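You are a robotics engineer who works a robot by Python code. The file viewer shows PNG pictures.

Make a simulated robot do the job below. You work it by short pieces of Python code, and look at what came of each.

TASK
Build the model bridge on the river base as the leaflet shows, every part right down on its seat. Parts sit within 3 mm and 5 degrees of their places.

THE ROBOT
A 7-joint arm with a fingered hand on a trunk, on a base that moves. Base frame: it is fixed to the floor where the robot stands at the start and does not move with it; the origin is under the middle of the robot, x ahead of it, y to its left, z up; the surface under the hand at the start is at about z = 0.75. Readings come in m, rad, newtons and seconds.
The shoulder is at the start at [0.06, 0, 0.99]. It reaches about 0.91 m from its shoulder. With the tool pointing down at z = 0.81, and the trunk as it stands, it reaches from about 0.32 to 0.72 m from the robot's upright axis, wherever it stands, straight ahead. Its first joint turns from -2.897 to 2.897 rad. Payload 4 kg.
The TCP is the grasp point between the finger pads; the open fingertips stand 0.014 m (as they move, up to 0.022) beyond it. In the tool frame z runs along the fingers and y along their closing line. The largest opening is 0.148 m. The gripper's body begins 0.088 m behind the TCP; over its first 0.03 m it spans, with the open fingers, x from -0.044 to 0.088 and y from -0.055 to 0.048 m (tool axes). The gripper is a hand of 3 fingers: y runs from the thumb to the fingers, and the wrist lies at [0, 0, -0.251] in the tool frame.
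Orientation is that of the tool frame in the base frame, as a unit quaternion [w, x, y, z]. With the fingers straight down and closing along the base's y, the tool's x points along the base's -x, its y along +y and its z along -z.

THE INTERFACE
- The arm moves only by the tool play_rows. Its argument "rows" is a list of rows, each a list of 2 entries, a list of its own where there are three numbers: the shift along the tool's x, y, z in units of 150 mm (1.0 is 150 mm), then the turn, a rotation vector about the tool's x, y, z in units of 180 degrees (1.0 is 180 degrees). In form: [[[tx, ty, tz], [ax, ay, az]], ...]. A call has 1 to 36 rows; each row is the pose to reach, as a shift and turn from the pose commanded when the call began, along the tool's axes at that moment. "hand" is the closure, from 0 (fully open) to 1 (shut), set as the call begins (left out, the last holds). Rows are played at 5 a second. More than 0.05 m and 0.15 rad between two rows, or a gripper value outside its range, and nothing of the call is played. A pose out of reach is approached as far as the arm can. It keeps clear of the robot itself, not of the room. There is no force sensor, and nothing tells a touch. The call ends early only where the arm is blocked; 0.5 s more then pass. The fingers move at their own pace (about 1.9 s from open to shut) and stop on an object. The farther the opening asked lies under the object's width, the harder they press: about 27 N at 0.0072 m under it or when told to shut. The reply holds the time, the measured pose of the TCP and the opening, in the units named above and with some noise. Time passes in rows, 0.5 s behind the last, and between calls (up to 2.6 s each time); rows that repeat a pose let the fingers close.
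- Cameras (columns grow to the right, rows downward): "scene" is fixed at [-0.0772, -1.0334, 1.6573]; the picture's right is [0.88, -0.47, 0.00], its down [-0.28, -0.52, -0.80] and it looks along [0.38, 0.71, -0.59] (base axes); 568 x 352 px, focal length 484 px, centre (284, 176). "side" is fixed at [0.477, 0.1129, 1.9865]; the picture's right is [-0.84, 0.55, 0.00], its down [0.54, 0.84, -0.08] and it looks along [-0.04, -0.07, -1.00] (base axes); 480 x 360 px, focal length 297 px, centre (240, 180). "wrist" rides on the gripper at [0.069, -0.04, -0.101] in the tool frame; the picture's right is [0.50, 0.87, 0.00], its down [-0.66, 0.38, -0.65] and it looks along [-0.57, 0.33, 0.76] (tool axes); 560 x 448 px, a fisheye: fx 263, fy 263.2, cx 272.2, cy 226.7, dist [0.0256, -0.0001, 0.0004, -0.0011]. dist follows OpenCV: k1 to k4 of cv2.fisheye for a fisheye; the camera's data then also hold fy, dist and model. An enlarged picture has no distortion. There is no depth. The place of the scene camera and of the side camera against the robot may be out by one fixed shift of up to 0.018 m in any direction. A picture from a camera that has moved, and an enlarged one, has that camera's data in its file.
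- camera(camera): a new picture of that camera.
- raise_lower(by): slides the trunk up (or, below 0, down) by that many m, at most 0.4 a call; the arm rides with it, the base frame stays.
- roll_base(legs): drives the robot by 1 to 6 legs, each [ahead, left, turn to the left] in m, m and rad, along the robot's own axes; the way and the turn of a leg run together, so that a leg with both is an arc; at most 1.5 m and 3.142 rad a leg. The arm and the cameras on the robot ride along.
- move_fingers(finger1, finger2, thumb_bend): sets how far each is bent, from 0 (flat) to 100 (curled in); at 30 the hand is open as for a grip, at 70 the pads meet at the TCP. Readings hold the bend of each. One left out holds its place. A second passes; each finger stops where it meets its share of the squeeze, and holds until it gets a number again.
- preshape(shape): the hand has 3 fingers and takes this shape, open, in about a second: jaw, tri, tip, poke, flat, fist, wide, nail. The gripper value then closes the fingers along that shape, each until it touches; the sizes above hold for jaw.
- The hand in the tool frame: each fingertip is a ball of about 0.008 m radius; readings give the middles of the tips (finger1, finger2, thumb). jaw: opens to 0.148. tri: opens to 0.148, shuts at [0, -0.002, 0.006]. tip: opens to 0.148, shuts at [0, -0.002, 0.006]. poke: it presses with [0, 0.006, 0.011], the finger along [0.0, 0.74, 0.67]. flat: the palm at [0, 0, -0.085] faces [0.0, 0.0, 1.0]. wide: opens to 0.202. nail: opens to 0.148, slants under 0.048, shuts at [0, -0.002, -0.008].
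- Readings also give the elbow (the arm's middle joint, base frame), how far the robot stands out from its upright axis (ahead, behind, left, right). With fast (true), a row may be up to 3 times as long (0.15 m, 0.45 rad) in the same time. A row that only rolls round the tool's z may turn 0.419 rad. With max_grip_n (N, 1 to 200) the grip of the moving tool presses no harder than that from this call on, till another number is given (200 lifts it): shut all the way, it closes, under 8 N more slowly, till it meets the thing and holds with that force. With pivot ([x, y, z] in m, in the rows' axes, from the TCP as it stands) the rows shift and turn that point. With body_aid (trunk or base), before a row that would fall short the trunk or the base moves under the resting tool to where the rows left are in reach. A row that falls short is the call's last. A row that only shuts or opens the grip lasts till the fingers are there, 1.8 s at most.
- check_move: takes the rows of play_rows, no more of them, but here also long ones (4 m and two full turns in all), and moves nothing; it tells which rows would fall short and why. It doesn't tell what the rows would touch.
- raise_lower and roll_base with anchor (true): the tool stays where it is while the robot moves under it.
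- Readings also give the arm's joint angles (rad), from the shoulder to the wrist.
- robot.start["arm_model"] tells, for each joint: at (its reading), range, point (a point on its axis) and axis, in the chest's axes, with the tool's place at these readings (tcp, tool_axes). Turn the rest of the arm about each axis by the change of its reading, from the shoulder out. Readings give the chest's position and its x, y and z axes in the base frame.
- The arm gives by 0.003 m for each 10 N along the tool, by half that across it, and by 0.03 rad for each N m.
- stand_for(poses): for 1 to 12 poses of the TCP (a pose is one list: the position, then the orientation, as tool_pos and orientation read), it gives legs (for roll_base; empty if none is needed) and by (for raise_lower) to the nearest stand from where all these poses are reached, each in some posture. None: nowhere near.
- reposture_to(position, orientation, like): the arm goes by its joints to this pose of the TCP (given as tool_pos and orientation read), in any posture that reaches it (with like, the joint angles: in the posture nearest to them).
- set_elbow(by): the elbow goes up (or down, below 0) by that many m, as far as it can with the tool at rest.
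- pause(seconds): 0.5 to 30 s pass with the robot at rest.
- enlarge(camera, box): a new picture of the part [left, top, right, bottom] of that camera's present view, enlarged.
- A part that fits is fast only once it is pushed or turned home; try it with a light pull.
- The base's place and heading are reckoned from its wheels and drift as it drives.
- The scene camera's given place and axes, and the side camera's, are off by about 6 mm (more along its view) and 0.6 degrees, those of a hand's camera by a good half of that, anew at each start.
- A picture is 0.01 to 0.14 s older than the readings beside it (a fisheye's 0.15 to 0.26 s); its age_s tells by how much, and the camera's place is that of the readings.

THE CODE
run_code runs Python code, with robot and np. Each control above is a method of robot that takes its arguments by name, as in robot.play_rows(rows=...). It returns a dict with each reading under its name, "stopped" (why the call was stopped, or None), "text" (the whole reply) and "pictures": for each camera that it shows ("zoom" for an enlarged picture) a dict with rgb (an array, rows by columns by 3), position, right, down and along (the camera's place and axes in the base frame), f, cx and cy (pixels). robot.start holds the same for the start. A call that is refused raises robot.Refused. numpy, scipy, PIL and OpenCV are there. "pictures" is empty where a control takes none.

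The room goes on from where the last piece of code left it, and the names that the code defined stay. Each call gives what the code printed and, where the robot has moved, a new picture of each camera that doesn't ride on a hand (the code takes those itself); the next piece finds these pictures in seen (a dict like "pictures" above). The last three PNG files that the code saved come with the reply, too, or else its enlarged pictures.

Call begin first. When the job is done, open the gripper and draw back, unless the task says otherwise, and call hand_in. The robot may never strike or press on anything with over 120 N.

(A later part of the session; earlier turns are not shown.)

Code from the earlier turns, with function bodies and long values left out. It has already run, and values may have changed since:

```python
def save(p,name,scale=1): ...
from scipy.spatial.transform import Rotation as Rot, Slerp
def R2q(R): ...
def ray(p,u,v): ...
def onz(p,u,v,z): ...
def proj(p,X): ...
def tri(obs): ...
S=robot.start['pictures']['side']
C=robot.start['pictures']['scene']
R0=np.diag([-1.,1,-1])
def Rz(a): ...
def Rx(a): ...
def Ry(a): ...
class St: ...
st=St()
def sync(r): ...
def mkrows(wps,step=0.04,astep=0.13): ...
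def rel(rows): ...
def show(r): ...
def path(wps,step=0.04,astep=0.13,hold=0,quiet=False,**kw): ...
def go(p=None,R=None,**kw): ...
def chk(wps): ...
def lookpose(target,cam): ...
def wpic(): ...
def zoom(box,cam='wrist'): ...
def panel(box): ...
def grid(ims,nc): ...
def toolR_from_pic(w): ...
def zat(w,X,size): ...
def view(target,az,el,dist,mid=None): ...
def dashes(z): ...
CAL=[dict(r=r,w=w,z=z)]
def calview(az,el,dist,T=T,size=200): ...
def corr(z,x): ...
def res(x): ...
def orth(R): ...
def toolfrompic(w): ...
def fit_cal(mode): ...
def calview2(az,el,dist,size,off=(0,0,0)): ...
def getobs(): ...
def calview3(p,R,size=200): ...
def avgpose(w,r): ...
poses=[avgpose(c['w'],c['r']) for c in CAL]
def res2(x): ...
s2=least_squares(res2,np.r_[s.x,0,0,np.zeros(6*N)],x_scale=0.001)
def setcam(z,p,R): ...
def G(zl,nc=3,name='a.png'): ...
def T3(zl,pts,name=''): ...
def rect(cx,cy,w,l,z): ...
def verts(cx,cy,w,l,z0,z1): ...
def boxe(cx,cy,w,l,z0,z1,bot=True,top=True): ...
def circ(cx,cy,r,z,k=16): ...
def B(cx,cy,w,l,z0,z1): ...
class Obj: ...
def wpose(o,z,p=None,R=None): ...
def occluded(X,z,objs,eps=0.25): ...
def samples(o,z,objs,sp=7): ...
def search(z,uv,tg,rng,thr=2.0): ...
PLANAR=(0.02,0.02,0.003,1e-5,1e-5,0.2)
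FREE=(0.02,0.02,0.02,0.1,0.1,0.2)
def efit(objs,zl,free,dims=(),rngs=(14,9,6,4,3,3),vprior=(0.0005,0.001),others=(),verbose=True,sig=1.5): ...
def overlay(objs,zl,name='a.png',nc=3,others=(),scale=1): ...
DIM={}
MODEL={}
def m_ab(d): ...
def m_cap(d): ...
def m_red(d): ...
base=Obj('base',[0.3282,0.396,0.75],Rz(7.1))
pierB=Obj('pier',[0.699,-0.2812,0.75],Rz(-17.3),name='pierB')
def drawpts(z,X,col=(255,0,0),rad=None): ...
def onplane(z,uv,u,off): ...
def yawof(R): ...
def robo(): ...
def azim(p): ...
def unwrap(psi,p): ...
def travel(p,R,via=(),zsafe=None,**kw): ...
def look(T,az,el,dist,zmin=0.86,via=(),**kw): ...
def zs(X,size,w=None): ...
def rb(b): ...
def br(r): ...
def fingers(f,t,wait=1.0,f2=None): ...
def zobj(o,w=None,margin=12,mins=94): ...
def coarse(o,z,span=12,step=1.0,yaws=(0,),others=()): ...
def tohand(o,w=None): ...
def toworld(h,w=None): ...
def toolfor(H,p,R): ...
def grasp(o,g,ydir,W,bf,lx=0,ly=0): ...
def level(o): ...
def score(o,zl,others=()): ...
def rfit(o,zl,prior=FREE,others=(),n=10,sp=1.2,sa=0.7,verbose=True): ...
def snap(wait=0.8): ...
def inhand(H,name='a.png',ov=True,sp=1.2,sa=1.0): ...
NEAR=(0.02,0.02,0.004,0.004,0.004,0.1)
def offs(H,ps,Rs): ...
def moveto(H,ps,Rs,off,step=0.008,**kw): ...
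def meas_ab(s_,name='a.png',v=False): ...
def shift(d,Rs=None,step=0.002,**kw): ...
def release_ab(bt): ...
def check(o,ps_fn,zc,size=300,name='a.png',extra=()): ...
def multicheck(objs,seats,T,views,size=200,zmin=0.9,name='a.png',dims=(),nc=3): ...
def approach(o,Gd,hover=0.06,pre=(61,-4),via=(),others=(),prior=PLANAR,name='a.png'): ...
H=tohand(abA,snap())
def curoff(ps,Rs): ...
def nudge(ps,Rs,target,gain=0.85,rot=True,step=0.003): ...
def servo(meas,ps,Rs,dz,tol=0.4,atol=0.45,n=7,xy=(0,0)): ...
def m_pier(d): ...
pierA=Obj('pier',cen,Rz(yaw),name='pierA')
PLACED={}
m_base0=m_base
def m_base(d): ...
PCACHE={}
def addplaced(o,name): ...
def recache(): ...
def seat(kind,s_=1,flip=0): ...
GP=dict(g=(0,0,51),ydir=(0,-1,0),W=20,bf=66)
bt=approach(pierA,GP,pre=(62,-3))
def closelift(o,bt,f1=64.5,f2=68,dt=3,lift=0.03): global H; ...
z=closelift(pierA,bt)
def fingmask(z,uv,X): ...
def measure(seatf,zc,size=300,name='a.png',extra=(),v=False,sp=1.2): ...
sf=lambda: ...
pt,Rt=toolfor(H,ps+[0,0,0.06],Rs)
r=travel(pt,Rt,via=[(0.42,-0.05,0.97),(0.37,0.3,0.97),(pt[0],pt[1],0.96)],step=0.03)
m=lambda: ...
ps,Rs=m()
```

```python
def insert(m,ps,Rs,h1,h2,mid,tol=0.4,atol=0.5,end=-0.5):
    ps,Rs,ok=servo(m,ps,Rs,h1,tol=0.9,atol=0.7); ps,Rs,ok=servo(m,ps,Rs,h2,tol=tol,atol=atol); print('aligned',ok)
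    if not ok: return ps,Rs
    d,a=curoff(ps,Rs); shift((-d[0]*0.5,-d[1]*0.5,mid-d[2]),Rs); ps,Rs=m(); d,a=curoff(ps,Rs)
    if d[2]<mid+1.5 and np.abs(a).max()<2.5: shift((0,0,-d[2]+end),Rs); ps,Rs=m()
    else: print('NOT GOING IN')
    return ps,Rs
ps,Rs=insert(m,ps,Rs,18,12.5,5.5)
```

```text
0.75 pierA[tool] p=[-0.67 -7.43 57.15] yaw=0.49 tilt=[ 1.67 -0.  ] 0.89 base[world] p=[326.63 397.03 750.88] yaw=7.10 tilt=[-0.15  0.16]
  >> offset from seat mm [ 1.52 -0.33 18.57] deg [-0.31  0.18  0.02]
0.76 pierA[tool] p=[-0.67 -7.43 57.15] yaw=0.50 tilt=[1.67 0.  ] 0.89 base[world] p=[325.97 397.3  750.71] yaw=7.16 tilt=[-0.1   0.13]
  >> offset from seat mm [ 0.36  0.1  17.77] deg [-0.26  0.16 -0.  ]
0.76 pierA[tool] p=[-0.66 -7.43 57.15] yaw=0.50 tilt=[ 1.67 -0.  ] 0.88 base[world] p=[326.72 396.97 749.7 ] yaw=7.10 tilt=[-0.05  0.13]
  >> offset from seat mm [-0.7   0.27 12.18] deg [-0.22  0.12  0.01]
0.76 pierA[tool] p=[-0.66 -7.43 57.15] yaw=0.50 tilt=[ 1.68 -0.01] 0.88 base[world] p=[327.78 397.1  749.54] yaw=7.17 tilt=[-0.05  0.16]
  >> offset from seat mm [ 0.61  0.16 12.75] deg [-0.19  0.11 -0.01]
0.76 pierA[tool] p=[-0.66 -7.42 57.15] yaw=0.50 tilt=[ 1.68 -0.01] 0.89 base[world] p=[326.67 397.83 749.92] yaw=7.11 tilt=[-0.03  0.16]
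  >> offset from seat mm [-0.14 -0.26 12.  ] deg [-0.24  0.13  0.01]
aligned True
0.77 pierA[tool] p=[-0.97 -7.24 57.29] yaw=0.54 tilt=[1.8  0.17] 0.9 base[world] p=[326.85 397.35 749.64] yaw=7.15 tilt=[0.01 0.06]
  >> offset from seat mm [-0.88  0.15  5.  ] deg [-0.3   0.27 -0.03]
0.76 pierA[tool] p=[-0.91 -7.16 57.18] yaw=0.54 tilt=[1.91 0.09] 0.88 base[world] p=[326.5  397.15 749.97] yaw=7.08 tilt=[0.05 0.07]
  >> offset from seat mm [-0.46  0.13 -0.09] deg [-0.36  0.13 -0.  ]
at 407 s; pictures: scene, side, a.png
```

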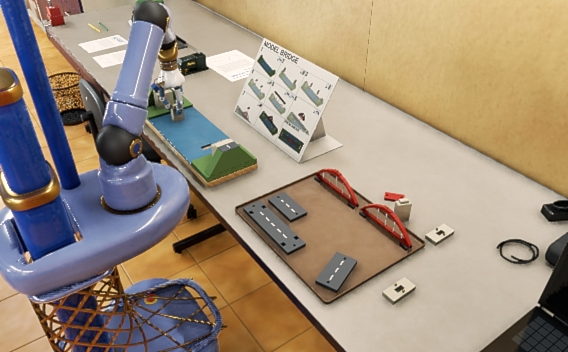

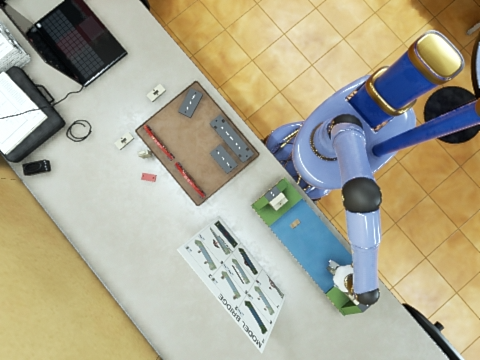

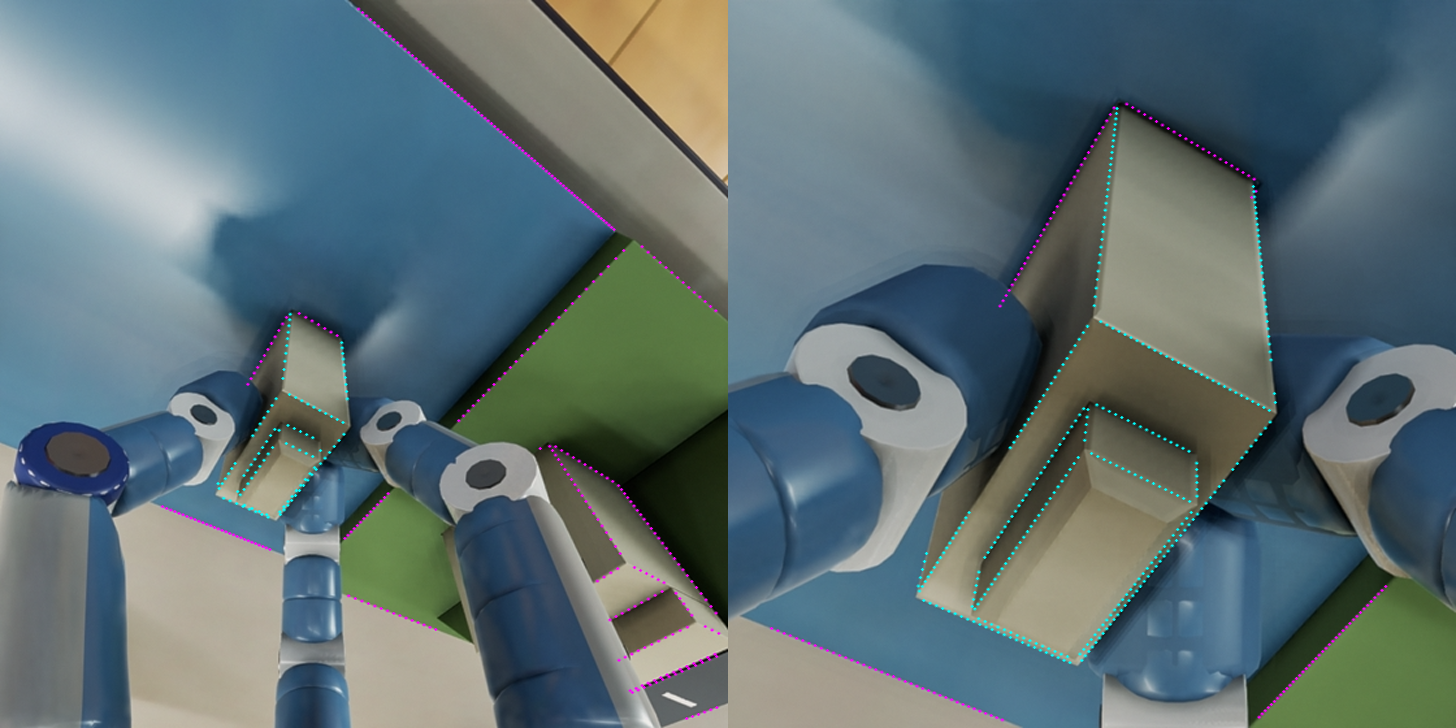

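```python
def release(bt,push=1.0,f=(65,60),up=0.07):
    if push: shift((0,0,-push))
    fingers(f[0],bt-1,wait=0.5); fingers(f[1],bt-4.5,wait=0.5)
    go(st.p+[0,0,0.02],quiet=True,step=0.008); go(st.p+[0,0,up-0.02],quiet=True,step=0.02)
release(bt)
fingers(35,35,wait=0)
pF=Obj('pier',*sf(),name='pierFar')
zl=multicheck([pF],[sf],base.at((0,125,60)),[(15,55,0.26),(70,55,0.26),(125,55,0.26)],size=200)
```

```text
fingers [65.0, 65.0, 58.0] [[14.8, 9.7, 6.0], [-15.3, 9.4, 5.4], [0.7, -30.3, 5.7]] None
fingers [60.0, 60.0, 55.0] [[23.1, 12.8, 6.1], [-22.7, 13.0, 5.7], [-0.2, -36.9, 6.8]] None
fingers [35.0, 35.0, 35.0] [[62.1, 36.2, 5.1], [-62.3, 35.8, 6.2], [0.2, -74.8, 6.2]] None
look 15 55 0.26 [0.261 0.508 0.939] None [-0.717, 0.323, 0.417, 1.744, -0.347, 1.011, 0.099]
look 70 55 0.26 [0.293 0.473 0.939] None [-0.339, 0.26, 0.606, 1.857, -0.145, 0.885, -1.14]
look 125 55 0.26 [0.341 0.479 0.939] None [-0.145, 0.513, 0.787, 1.585, -0.201, 1.119, -2.169]
base[world] p=[326.79 397.18 749.52] yaw=7.07 tilt=[0. 0.]
pierFar offset mm [ 0.03 -0.14  0.38] deg [-0.15 -0.04 -0.05] score 0.82
at 422 s; pictures: scene, side, a.png
```

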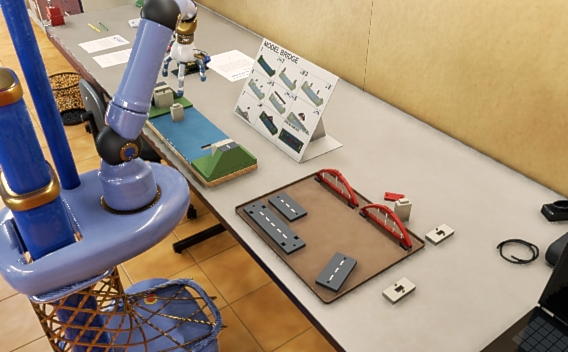

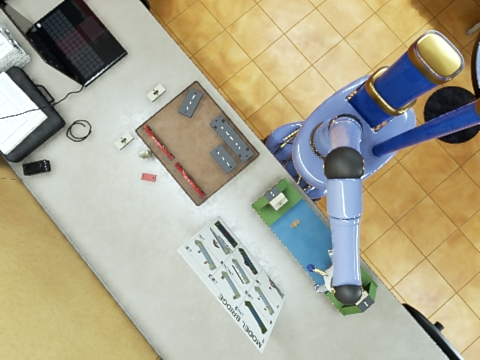

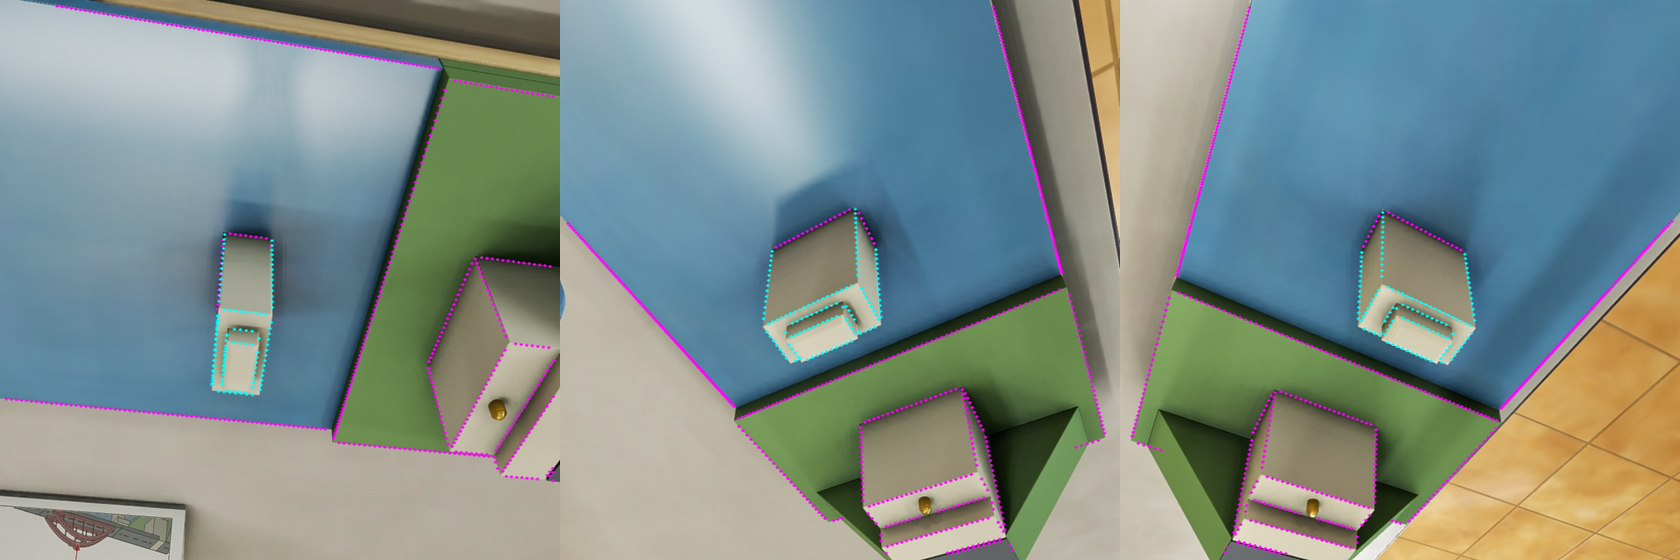

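```python
addplaced(pF,'pierFar')
NV=np.array([np.cos(0.1235),np.sin(0.1235),0]); TV=np.array([-np.sin(0.1235),np.cos(0.1235),0])
def drive(s_,n_=0.0):
    x,y,h=st.last['robot x, y, heading']; d=(NV*n_+TV*s_)[:2]-[x,y]
    a=d@[np.cos(h),np.sin(h)]; l=d@[-np.sin(h),np.cos(h)]
    r=robot.roll_base(legs=[[float(a),float(l),0.0]]); sync(r); print('drove',r['robot x, y, heading'],r['tool_pos'],r['stopped'],r['trunk travel left (down, up)'],r['joint angles']); return r
r=travel([0.43,0.08,1.02],Rz(-20)@R0,via=[(0.36,0.4,1.02)])
drive(-0.25)
w=look((0.69,-0.28,0.79),0,55,0.26); z=zobj(pierB,margin=30); pierB.p[2]=0.75
coarse(pierB,z,span=14); rfit(pierB,[z],PLANAR); overlay([pierB],[z],nc=1)
```

```text
t 426.2 pos [0.4334 0.0804 1.0197] err mm [ 3.4  0.4 -0.3] rot err deg [0.51 0.26 0.08] w 0.111 bend [35.0, 35.0, 35.0] stopped None
drove [0.0339, -0.2533, 0.133] [0.4768, -0.246, 1.02] None [-0.425, 0.165] [0.403, 0.082, 0.274, 1.765, -0.016, 1.302, -1.223]
look 0 55 0.26 [ 0.638 -0.28   0.919] None [0.356, 0.497, 0.206, 1.522, -0.113, 0.942, -1.042]
coarse 6.08 [ 2. -3.  0.] 0
fit n=187 inl=0.93 med=0.22px
   pierB[world] p=[ 701.72 -284.55  749.33] yaw=-17.43 tilt=[-0. -0.] sd [0.5  0.04 0.64] [0.   0.   0.18]
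   score 0.76 agree 9/10 moved [ 1.16 -0.31 -0.67]
at 432 s; pictures: scene, side, a.png
```

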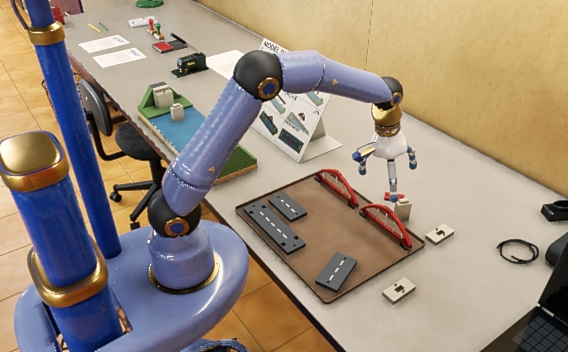

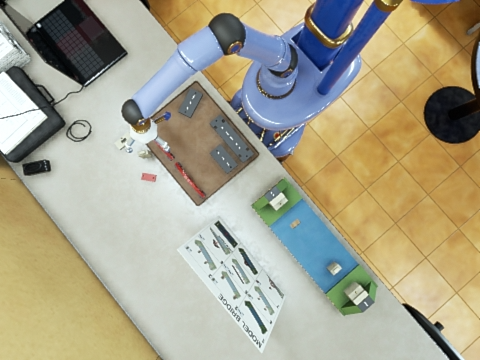

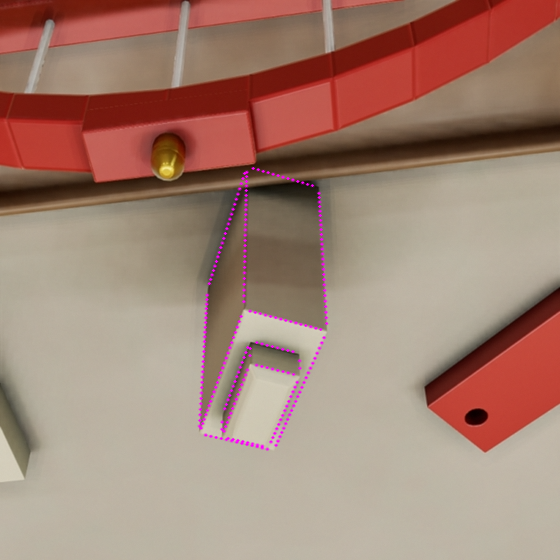

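```python
GP2=dict(g=(0,0,51),ydir=(0,1,0),W=20,bf=66)
bt=approach(pierB,GP2,pre=(62,-3),hover=0.07,name='b.png')
save(zoom([365,160,445,235],'scene'),'c.png',1.3)
z=closelift(pierB,bt)
```

```text
fingers [62.0, 62.0, 56.0] [[20.3, 10.2, 5.6], [-20.2, 11.0, 5.7], [0.5, -34.8, 5.8]] None
t 434.6 pos [ 0.7043 -0.2733  0.8776] err mm [-0.4  1.9  1.3] rot err deg [ 0.18  0.44 -0.29] w 0.0347 bend [62.0, 62.0, 56.0] stopped None
[0.283, 0.923, 0.225, 0.885, -0.18, 1.356, -1.234]
fit n=259 inl=0.90 med=0.36px
   pierB[world] p=[ 701.6  -283.88  749.14] yaw=-17.51 tilt=[0. 0.] sd [0.13 0.04 0.34] [0.   0.   0.15]
   score 0.67 agree 6/10 moved [-0.12  0.67 -0.19]
t 437.4 pos [ 0.7034 -0.2769  0.8079] err mm [-1.1 -2.4 -0.2] rot err deg [-0.03 -0.23  0.26] w 0.0347 bend [62.0, 62.0, 56.0] stopped None
fit n=245 inl=0.84 med=0.37px
   pierB[world] p=[ 700.36 -285.07  750.09] yaw=-17.08 tilt=[ 0. -0.] sd [0.14 0.04 0.19] [0.   0.   0.17]
   score 0.64 agree 8/10 moved [-1.23 -1.19  0.95]
left to go [-0.3847  0.798  -0.8304]
fingers [64.0, 64.0, 58.0] [[16.1, 8.9, 5.5], [-17.0, 10.1, 6.9], [0.3, -30.3, 5.3]] None
fingers [69.0, 68.0, 62.0] [[8.5, 6.3, 5.7], [-9.0, 7.3, 6.2], [0.4, -24.1, 6.0]] None
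pierB[tool] p=[  0.45 -10.89  57.01] yaw=179.81 tilt=[-0.03  0.21]
fit n=303 inl=0.82 med=0.24px
   pierB[tool] p=[ 0.31 -8.04 56.74] yaw=-179.85 tilt=[ 0.6  -0.21] sd [0.16 0.1  0.13] [0.09 0.11 0.11]
   score 0.66 agree 2/10 moved [-0.14  2.86 -0.28]
   world pierB[world] p=[ 701.34 -282.39  750.42] yaw=-17.41 tilt=[0.73 0.22]
t 445.1 pos [ 0.7024 -0.2757  0.8358] err mm [-1.8 -0.8 -1.4] rot err deg [-0.05  0.03  0.02] w 0.0169 bend [69.0, 68.0, 62.0] stopped None
fit n=299 inl=0.89 med=0.31px
   pierB[tool] p=[ 1.38 -8.22 56.37] yaw=-179.94 tilt=[ 0.63 -1.09] sd [0.09 0.06 0.14] [0.06 0.07 0.12]
   score 0.69 agree 5/10 moved [ 1.07 -0.18 -0.37]
   world pierB[world] p=[ 699.   -282.62  780.65] yaw=-17.37 tilt=[1.02 1.04]
at 446 s; pictures: scene, side, b.png, c.png, a.png
```

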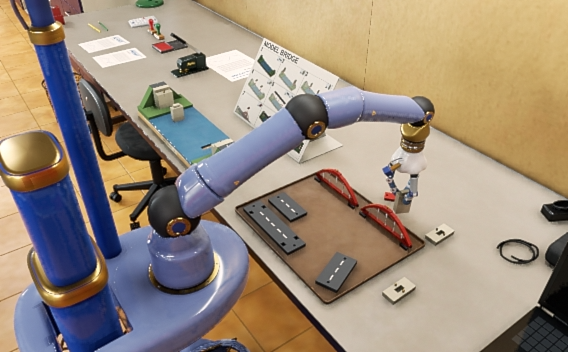

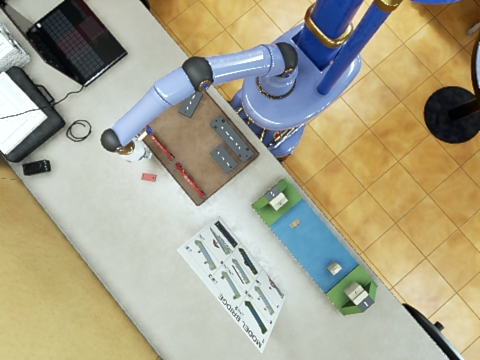

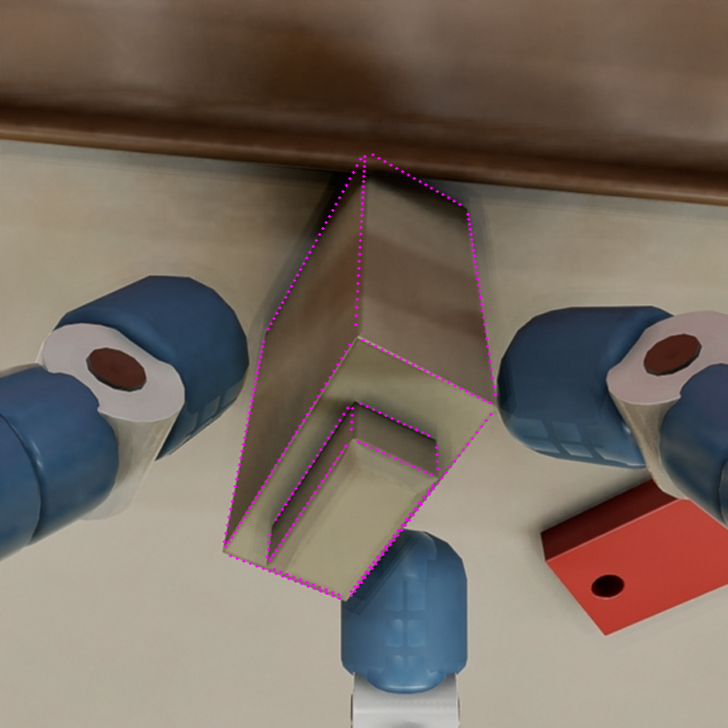

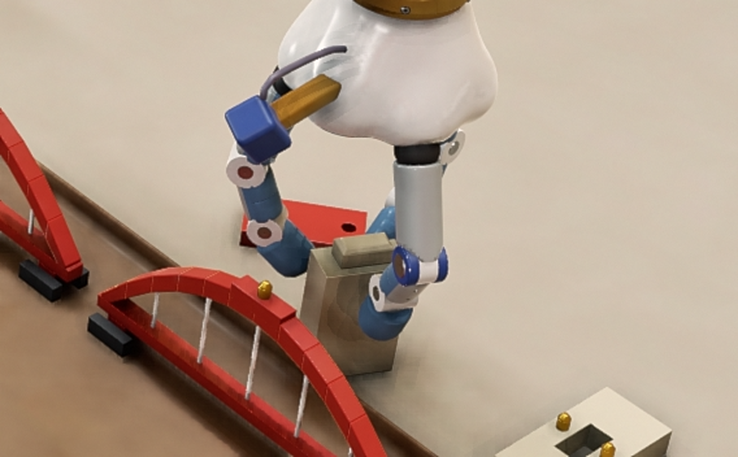

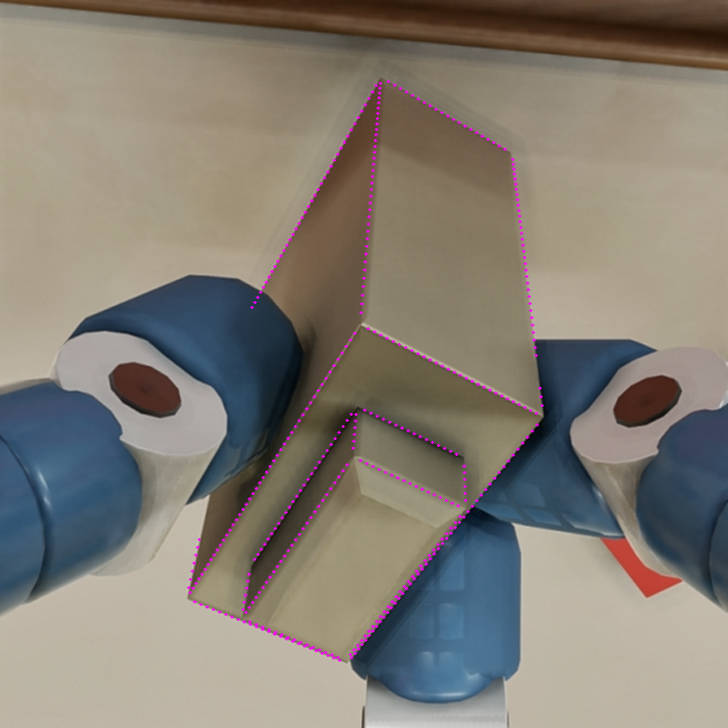

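```python
go(st.p+[-0.005,0,0.12],step=0.02,quiet=True)
sf=lambda:seat('pier',-1,0); level(base); base.p[2]=0.75; ps,Rs=sf()
pt,Rt=toolfor(H,ps+[0,0,0.10],Rs); print(pt,yawof(Rt))
r=travel(pt,Rt,via=[(0.5,-0.15,0.97),(0.39,0.12,0.97),(pt[0],pt[1],0.97)],step=0.03); print(r['joint angles'])
def relocate(zc,size=300,span=14):
    w=snap(); z=zs(zc,size); level(base); base.p[2]=0.75
    coarse(base,z,span=span,others=[H] if H is not None else []); return z
relocate(base.at((0,-130,40)))
m=lambda:measure(sf,base.at((0,-130,40)))
ps,Rs=m()
```

```text
[0.3395 0.2968 0.9283] 7.130773105209475
t 453.4 pos [0.3399 0.2965 0.9258] err mm [ 0.4 -0.3 -2.5] rot err deg [-0.13  0.08 -0.26] w 0.0164 bend [69.0, 68.0, 62.0] stopped None
[-0.787, 0.846, 0.517, 0.944, -0.403, 1.438, -0.354]
coarse 7.6 [ 2. -4.  0.] 0
0.76 pierB[tool] p=[ 1.47 -7.44 56.05] yaw=179.91 tilt=[ 1.43 -1.61] 0.77 base[world] p=[329.09 392.01 749.2 ] yaw=7.21 tilt=[-0.05 -0.1 ]
  >> offset from seat mm [-2.44  5.99 98.68] deg [ 0.76  0.75 -0.17]
at 455 s; pictures: scene, side, a.png
```

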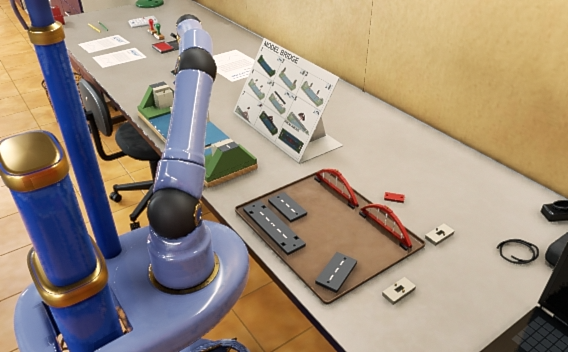

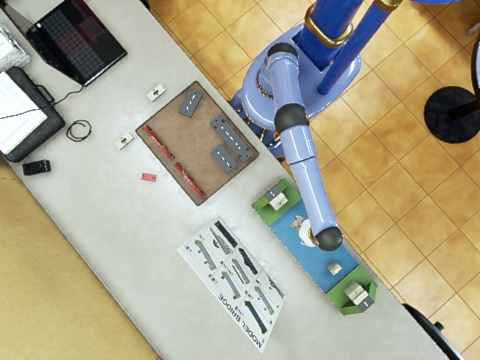

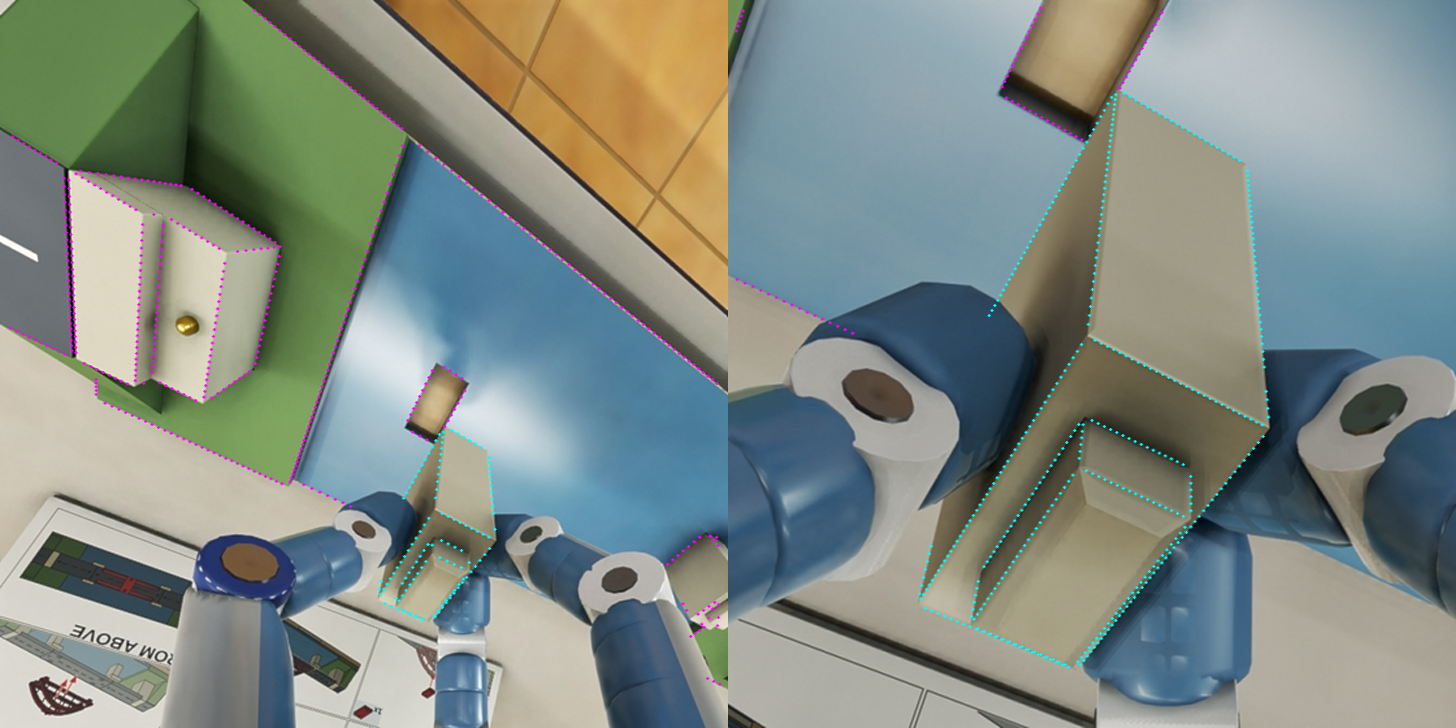

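```python
moveto(H,ps,Rs,(0,0,25),step=0.015); ps,Rs=m()
ps,Rs=insert(m,ps,Rs,17,12.5,5.5)
```

```text
0.76 pierB[tool] p=[ 1.45 -7.4  56.16] yaw=179.90 tilt=[ 1.44 -1.64] 0.76 base[world] p=[329.49 392.23 749.67] yaw=7.13 tilt=[ 0.09 -0.15]
  >> offset from seat mm [ 0.37  1.16 24.36] deg [0.05 0.03 0.38]
0.75 pierB[tool] p=[ 1.45 -7.4  56.22] yaw=179.89 tilt=[ 1.43 -1.67] 0.76 base[world] p=[329.09 392.19 749.87] yaw=7.18 tilt=[ 0.17 -0.01]
  >> offset from seat mm [ 0.21 -0.22 16.6 ] deg [-0.16  0.02 -0.11]
0.77 pierB[tool] p=[ 1.52 -7.44 55.95] yaw=179.93 tilt=[ 1.48 -1.62] 0.79 base[world] p=[327.92 392.46 750.04] yaw=7.22 tilt=[ 0.04 -0.05]
  >> offset from seat mm [-0.07  0.03 12.69] deg [ 0.03  0.02 -0.15]
aligned True
0.78 pierB[tool] p=[ 1.07 -7.28 56.12] yaw=179.95 tilt=[ 1.57 -1.28] 0.72 base[world] p=[329.65 392.63 749.61] yaw=7.17 tilt=[ 0.08 -0.24]
  >> offset from seat mm [0.21 0.2  5.38] deg [ 0.14 -0.3  -0.17]
0.81 pierB[tool] p=[ 1.31 -7.37 55.86] yaw=179.98 tilt=[ 1.48 -1.69] 0.75 base[world] p=[329.59 391.78 749.38] yaw=7.06 tilt=[-0.05  0.07]
  >> offset from seat mm [ 0.09  0.21 -0.25] deg [ 0.08 -0.22 -0.08]
at 464 s; pictures: scene, side, a.png
```

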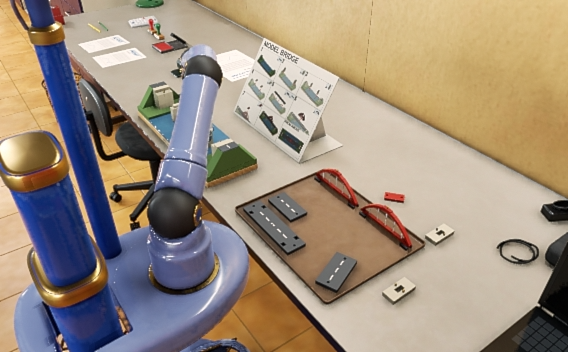

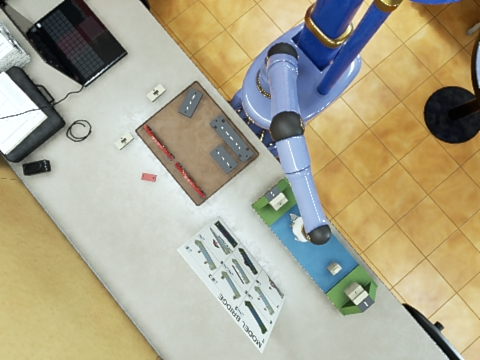

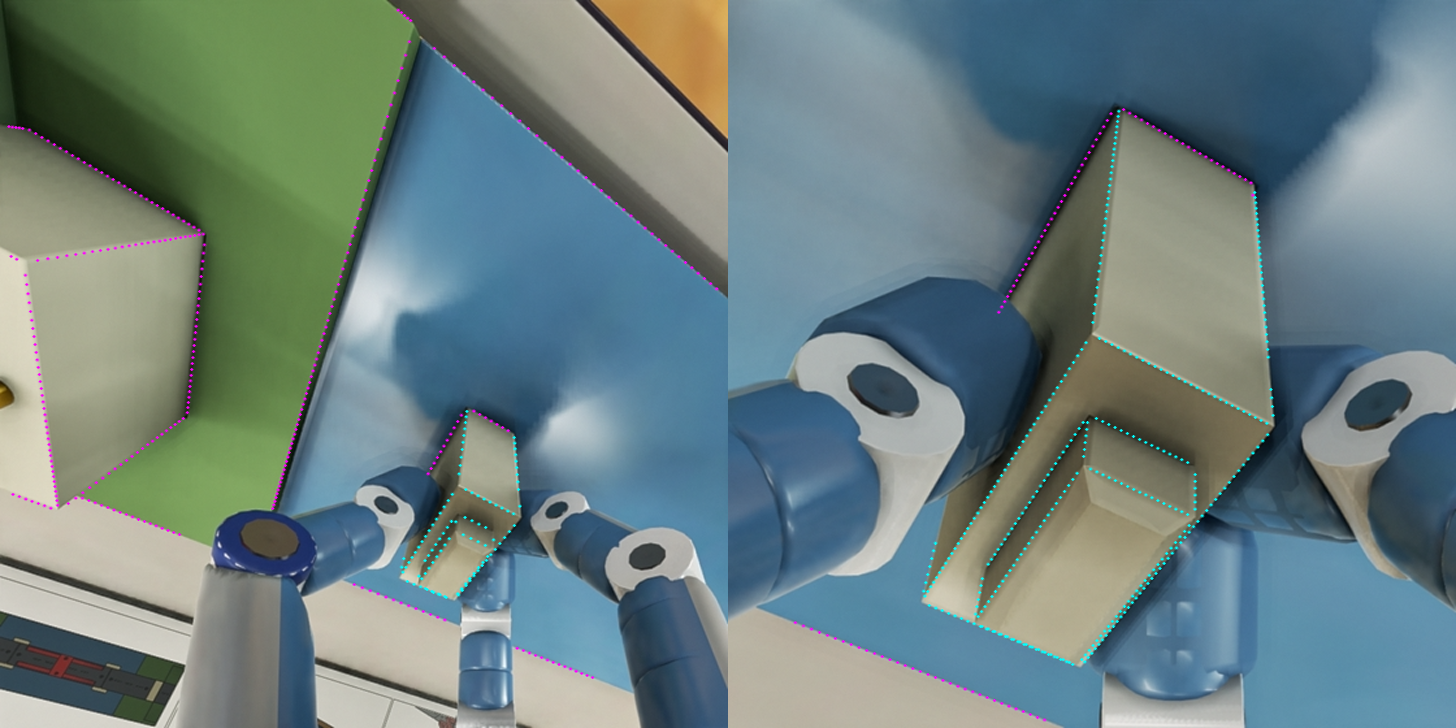

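```python
release(bt,push=0.7,up=0.1); H=None
fingers(35,35,wait=0)
pN=Obj('pier',*sf(),name='pierNear')
zl=multicheck([pN],[sf],base.at((0,-125,60)),[(0,55,0.27),(45,55,0.27),(85,65,0.27)],size=200)
addplaced(pN,'pierNear')
```

```text
fingers [65.0, 65.0, 58.0] [[15.4, 8.8, 6.4], [-15.7, 8.2, 4.9], [0.3, -29.8, 5.7]] None
fingers [60.0, 60.0, 56.0] [[22.6, 13.2, 5.7], [-23.1, 12.8, 5.8], [0.1, -34.8, 5.7]] None
fingers [35.0, 35.0, 35.0] [[63.0, 36.2, 5.6], [-62.4, 36.5, 6.1], [0.3, -74.8, 6.2]] None
look 0 55 0.27 [0.288 0.268 0.947] None [-0.916, 0.581, 0.38, 1.321, -0.415, 1.258, 0.445]
look 45 55 0.27 [0.304 0.227 0.947] None [-0.63, 0.431, 0.571, 1.599, -0.38, 1.03, -0.387]
look 85 65 0.27 [0.342 0.235 0.955] None [-0.538, 0.658, 0.705, 1.26, -0.408, 1.353, -1.18]
base[world] p=[329.91 391.96 749.68] yaw=7.03 tilt=[-0. -0.]
pierNear offset mm [-0.25  0.47  0.09] deg [ 0.22 -0.04 -0.24] score 0.82
at 480 s; pictures: scene, side, a.png
```

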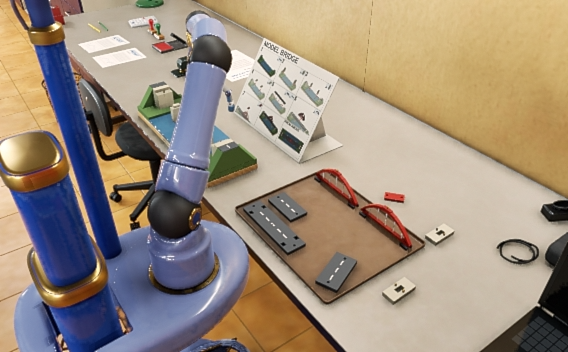

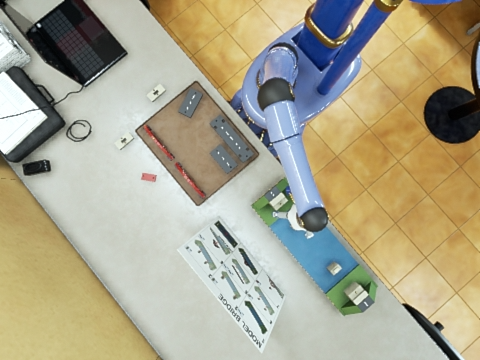

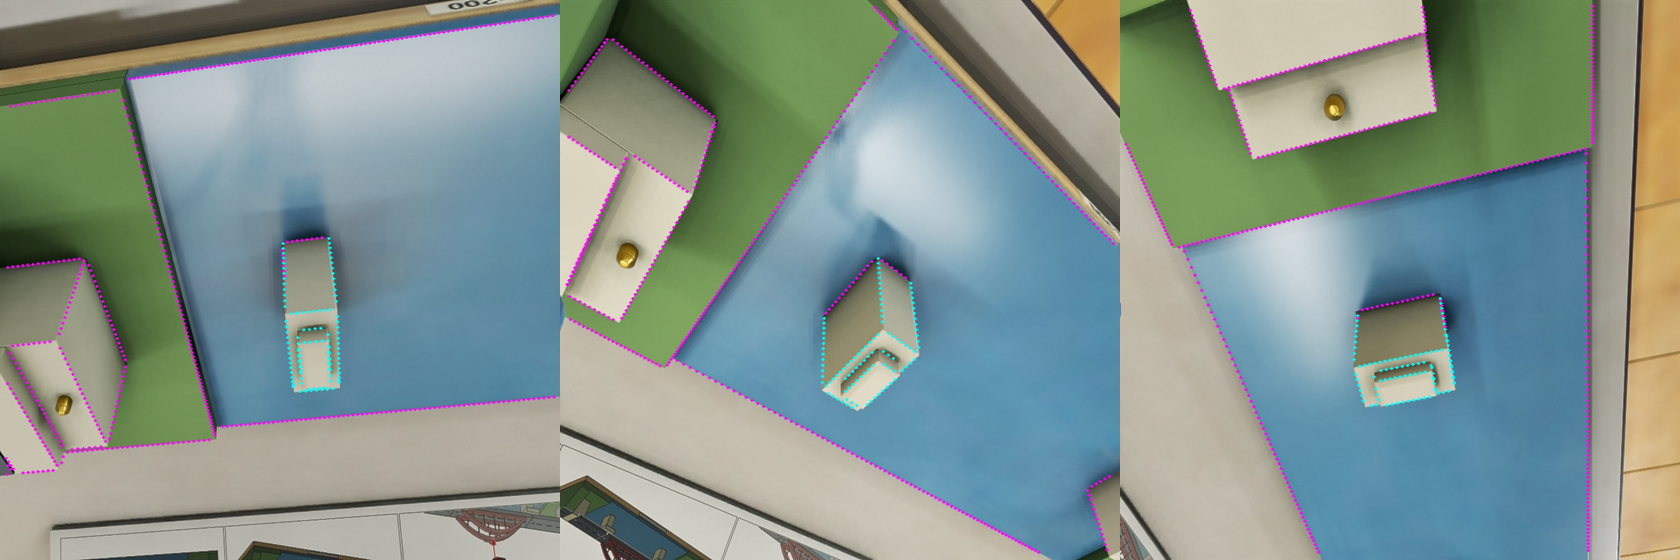

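```python
print('laptop',onz(S,127,53,0.76),onz(S,85,87,0.76),tri([(S,78,84),(C,560,246)]))
fingers(30,30,wait=0)
r=travel([0.48,-0.3,1.0],Rz(-20)@R0,via=[(0.38,0.1,1.0)])
ZC=[];ZD=[]
for az,el,dd in [(5,58,0.25),(-70,55,0.25)]:
    w=look((0.50,-0.44,0.76),az,el,dd,zmin=0.85); ZC.append(zs([0.522,-0.478,0.76],130)); ZD.append(zs([0.425,-0.365,0.76],200))
G(ZC+ZD,2)
```

```text
laptop [ 0.5317 -0.6899  0.76  ] [ 0.7591 -0.6593  0.76  ] (array([ 0.7752, -0.6325,  0.896 ]), [0.03930121380212256, 0.0393012138021225])
fingers [30.0, 30.0, 30.0] [[69.5, 40.8, 6.1], [-70.7, 41.2, 5.2], [0.6, -82.0, 6.1]] None
t 483.9 pos [ 0.4814 -0.2996  1.0003] err mm [1.4 0.4 0.3] rot err deg [ 0.43 -0.19  0.08] w 0.1265 bend [30.0, 30.0, 30.0] stopped None
look 5 58 0.25 [ 0.461 -0.443  0.883] None [0.712, 0.239, 0.033, 2.016, 0.11, 0.773, -1.758]
look -70 55 0.25 [ 0.484 -0.397  0.881] None [0.253, 0.251, -0.19, 2.018, -0.161, 0.77, -0.019]
at 490 s; pictures: scene, side, a.png
```

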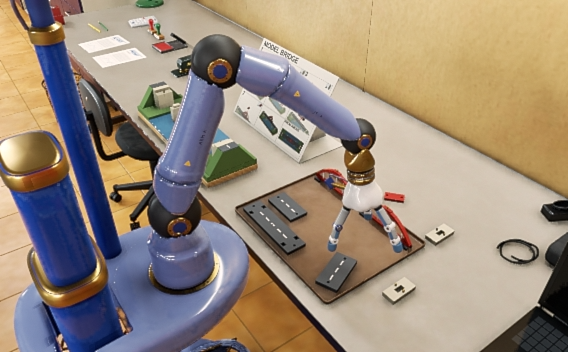

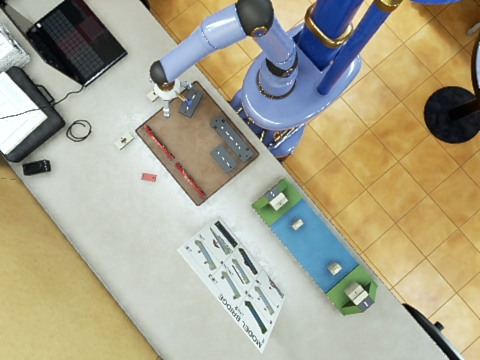

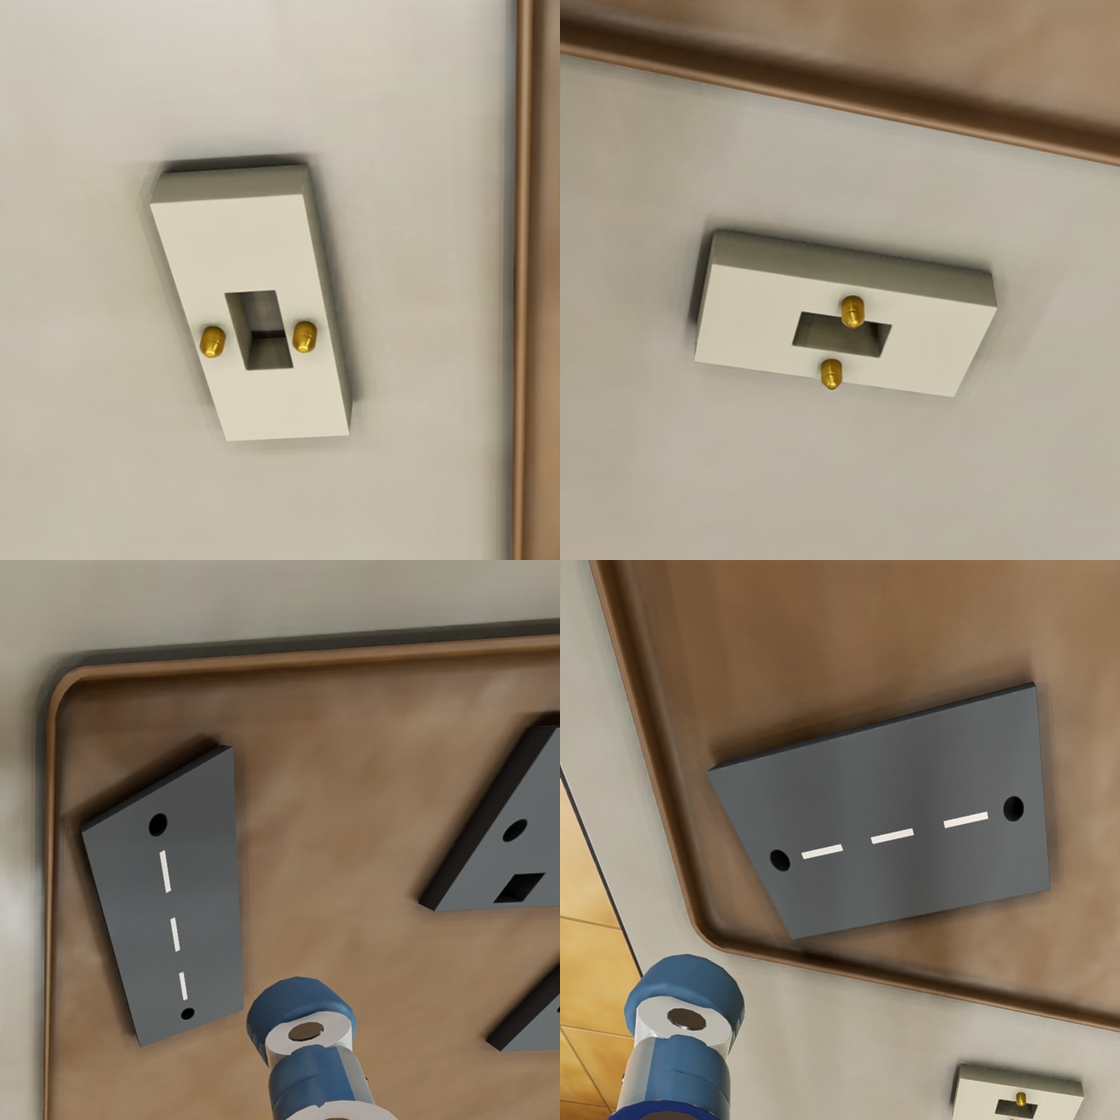

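```python
a=T3(ZC,[(151,204),(134,361)]);b=T3(ZC,[(349,435),(437,307)]);c=T3(ZC,[(302,195),(150,264)])
cen=(a+b)/2; cen[2]=0.75; capA=Obj('cap',cen,Rz(np.degrees(np.arctan2(*(b-c)[1::-1]))),name='capA')
efit([capA],ZC,[PLANAR],dims=[('cap',k) for k in DIM['cap']],rngs=(9,6,4,3,3))
def dashe(y,z): return rect(0,y,DIM['dash']['w'],DIM['dash']['l'],z)
DIM['dash']=dict(w=2.5,l=16.)
DIM['dS']=dict(w=58.,l=113.,h=12.,y1=46.,y2=46.,r=3.5)
def m_dS(d): return boxe(0,0,d['w'],d['l'],0,d['h'])+circ(0,d['y1'],d['r'],d['h'])+circ(0,-d['y2'],d['r'],d['h'])+sum([dashe(y,d['h']) for y in(-28,0,28)],[]),[B(0,0,d['w'],d['l'],0,d['h'])]
MODEL['dS']=m_dS
DIM['dL']=dict(w=58.,l=218.,h=12.,y1=98.,y2=98.,r=3.5,sx=21.,sy=80.,sw=11.,sl=13.)
def m_dL(d): return boxe(0,0,d['w'],d['l'],0,d['h'])+circ(0,d['y1'],d['r'],d['h'])+circ(0,-d['y2'],d['r'],d['h'])+sum([dashe(y,d['h']) for y in(-56,-28,0,28,56)],[])+sum([rect(a*d['sx'],b*d['sy'],d['sw'],d['sl'],d['h']) for a in(-1,1) for b in(-1,1)],[]),[B(0,0,d['w'],d['l'],0,d['h'])]
MODEL['dL']=m_dL
Pd=s2.x[6:30].reshape(8,3); Dk=s2.x[32:].reshape(-1,6); ZK=[]
for k in [0,1,3,5,7,10,13,23]:
    p,R=poses[k]; zz=setcam(CAL[k]['z'],p+Dk[k,:3],R@Rot.from_rotvec(Dk[k,3:]).as_matrix()); zz['vid']=1000+k; zz['tips']=CAL[k]['r']['fingertips']; ZK.append(zz)
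dL=Obj('dL',Pd[2]-[0,0,0.012],Rz(7.1),name='dL'); dS1=Obj('dS',Pd[6]-[0,0,0.012],Rz(7.1),name='dS1')
efit([dL,dS1],ZK,[PLANAR]*2,dims=[(a,k) for a in('dL','dS','dash') for k in DIM[a]],rngs=(8,6,4,3,3,2),vprior=(0.0001,0.0003))
d=dashes(ZD[1]); Q=np.array([onz(ZD[1],u,v,0.7646) for u,v in d]); print(Q)
dS2=Obj('dS',Q.mean(0)-[0,0,0.012],Rz(np.degrees(np.arctan2(*(Q[0]-Q[2])[1::-1]))-90),name='dS2'); efit([dS2],ZD,[PLANAR],rngs=(6,4,3))
overlay([capA,dL,dS1,dS2],ZC+ZK[:2]+ZD,nc=3)
```

```text
[ 0.4941 -0.511   0.7636] [0.16 0.16]
 [ 0.5633 -0.4648  0.7631] [0.4 0.4]
 [ 0.4884 -0.476   0.7639] [0.5 0.5]
fit n=381 inl=0.86 med=0.11px
   capA[world] p=[ 528.73 -488.03  749.01] yaw=8.67 tilt=[-0. -0.] sd [0.64 0.58 0.97] [0.  0.  0.1]
   {'cap.w': (np.float64(75.43), np.float64(0.33)), 'cap.l': (np.float64(35.77), np.float64(0.17)), 'cap.h': (np.float64(14.38), np.float64(0.14)), 'cap.sw': (np.float64(24.75), np.float64(0.25)), 'cap.sl': (np.float64(12.88), np.float64(0.16))}
   view shifts mm [[-0.1, 0.1, -0.2], [0.1, -0.1, 0.2]]
fit n=4078 inl=0.94 med=0.17px
   dL[world] p=[ 366.83 -146.65  752.97] yaw=7.11 tilt=[0. 0.] sd [0.04 0.06 0.2 ] [0.   0.   0.02]
   dS1[world] p=[440.69 -92.21 746.54] yaw=7.08 tilt=[ 0. -0.] sd [0.06 0.06 0.3 ] [0.   0.   0.04]
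   {'dL.w': (np.float64(57.85), np.float64(0.06)), 'dL.l': (np.float64(217.64), np.float64(0.13)), 'dL.h': (np.float64(11.64), np.float64(0.18)), 'dL.y1': (np.float64(97.96), np.float64(0.1)), 'dL.y2': (np.float64(98.0), np.float64(0.13)), 'dL.r': (np.float64(3.55), np.float64(0.05)), 'dL.sx': (np.float64(20.97), np.float64(0.05)), 'dL.sy': (np.float64(77.94), np.float64(0.07)), 'dL.sw': (np.float64(11.09), np.float64(0.11)), 'dL.sl': (np.float64(13.08), np.float64(0.12)), 'dS.w': (np.float64(57.89), np.float64(0.07)), 'dS.l': (np.float64(112.73), np.float64(0.1)), 'dS.h': (np.float64(18.11), np.float64(0.29)), 'dS.y1': (np.float64(45.5), np.float64(0.1)), 'dS.y2': (np.float64(45.44), np.float64(0.11)), 'dS.r': (np.float64(3.52), np.float64(0.05)), 'dash.w': (np.float64(2.19), np.float64(0.07)), 'dash.l': (np.float64(16.19), np.float64(0.14))}
   view shifts mm [[0.0, 0.0, 0.0], [0.1, -0.0, 0.0], [0.0, 0.0, -0.0], [-0.1, -0.0, 0.0], [-0.0, -0.1, -0.0], [-0.0, 0.1, -0.0], [0.0, -0.1, -0.0], [-0.0, 0.0, 0.0]]
[[ 0.455  -0.3572  0.7646]
 [ 0.4307 -0.3713  0.7646]
 [ 0.4065 -0.3853  0.7646]]
fit n=459 inl=0.83 med=0.18px
   dS2[world] p=[ 430.9  -370.98  746.47] yaw=-59.93 tilt=[ 0. -0.] sd [0.37 0.37 0.42] [0.   0.   0.08]
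   view shifts mm [[-0.3, -0.4, -0.2], [0.3, 0.4, 0.3]]
at 490 s; pictures: a.png
```

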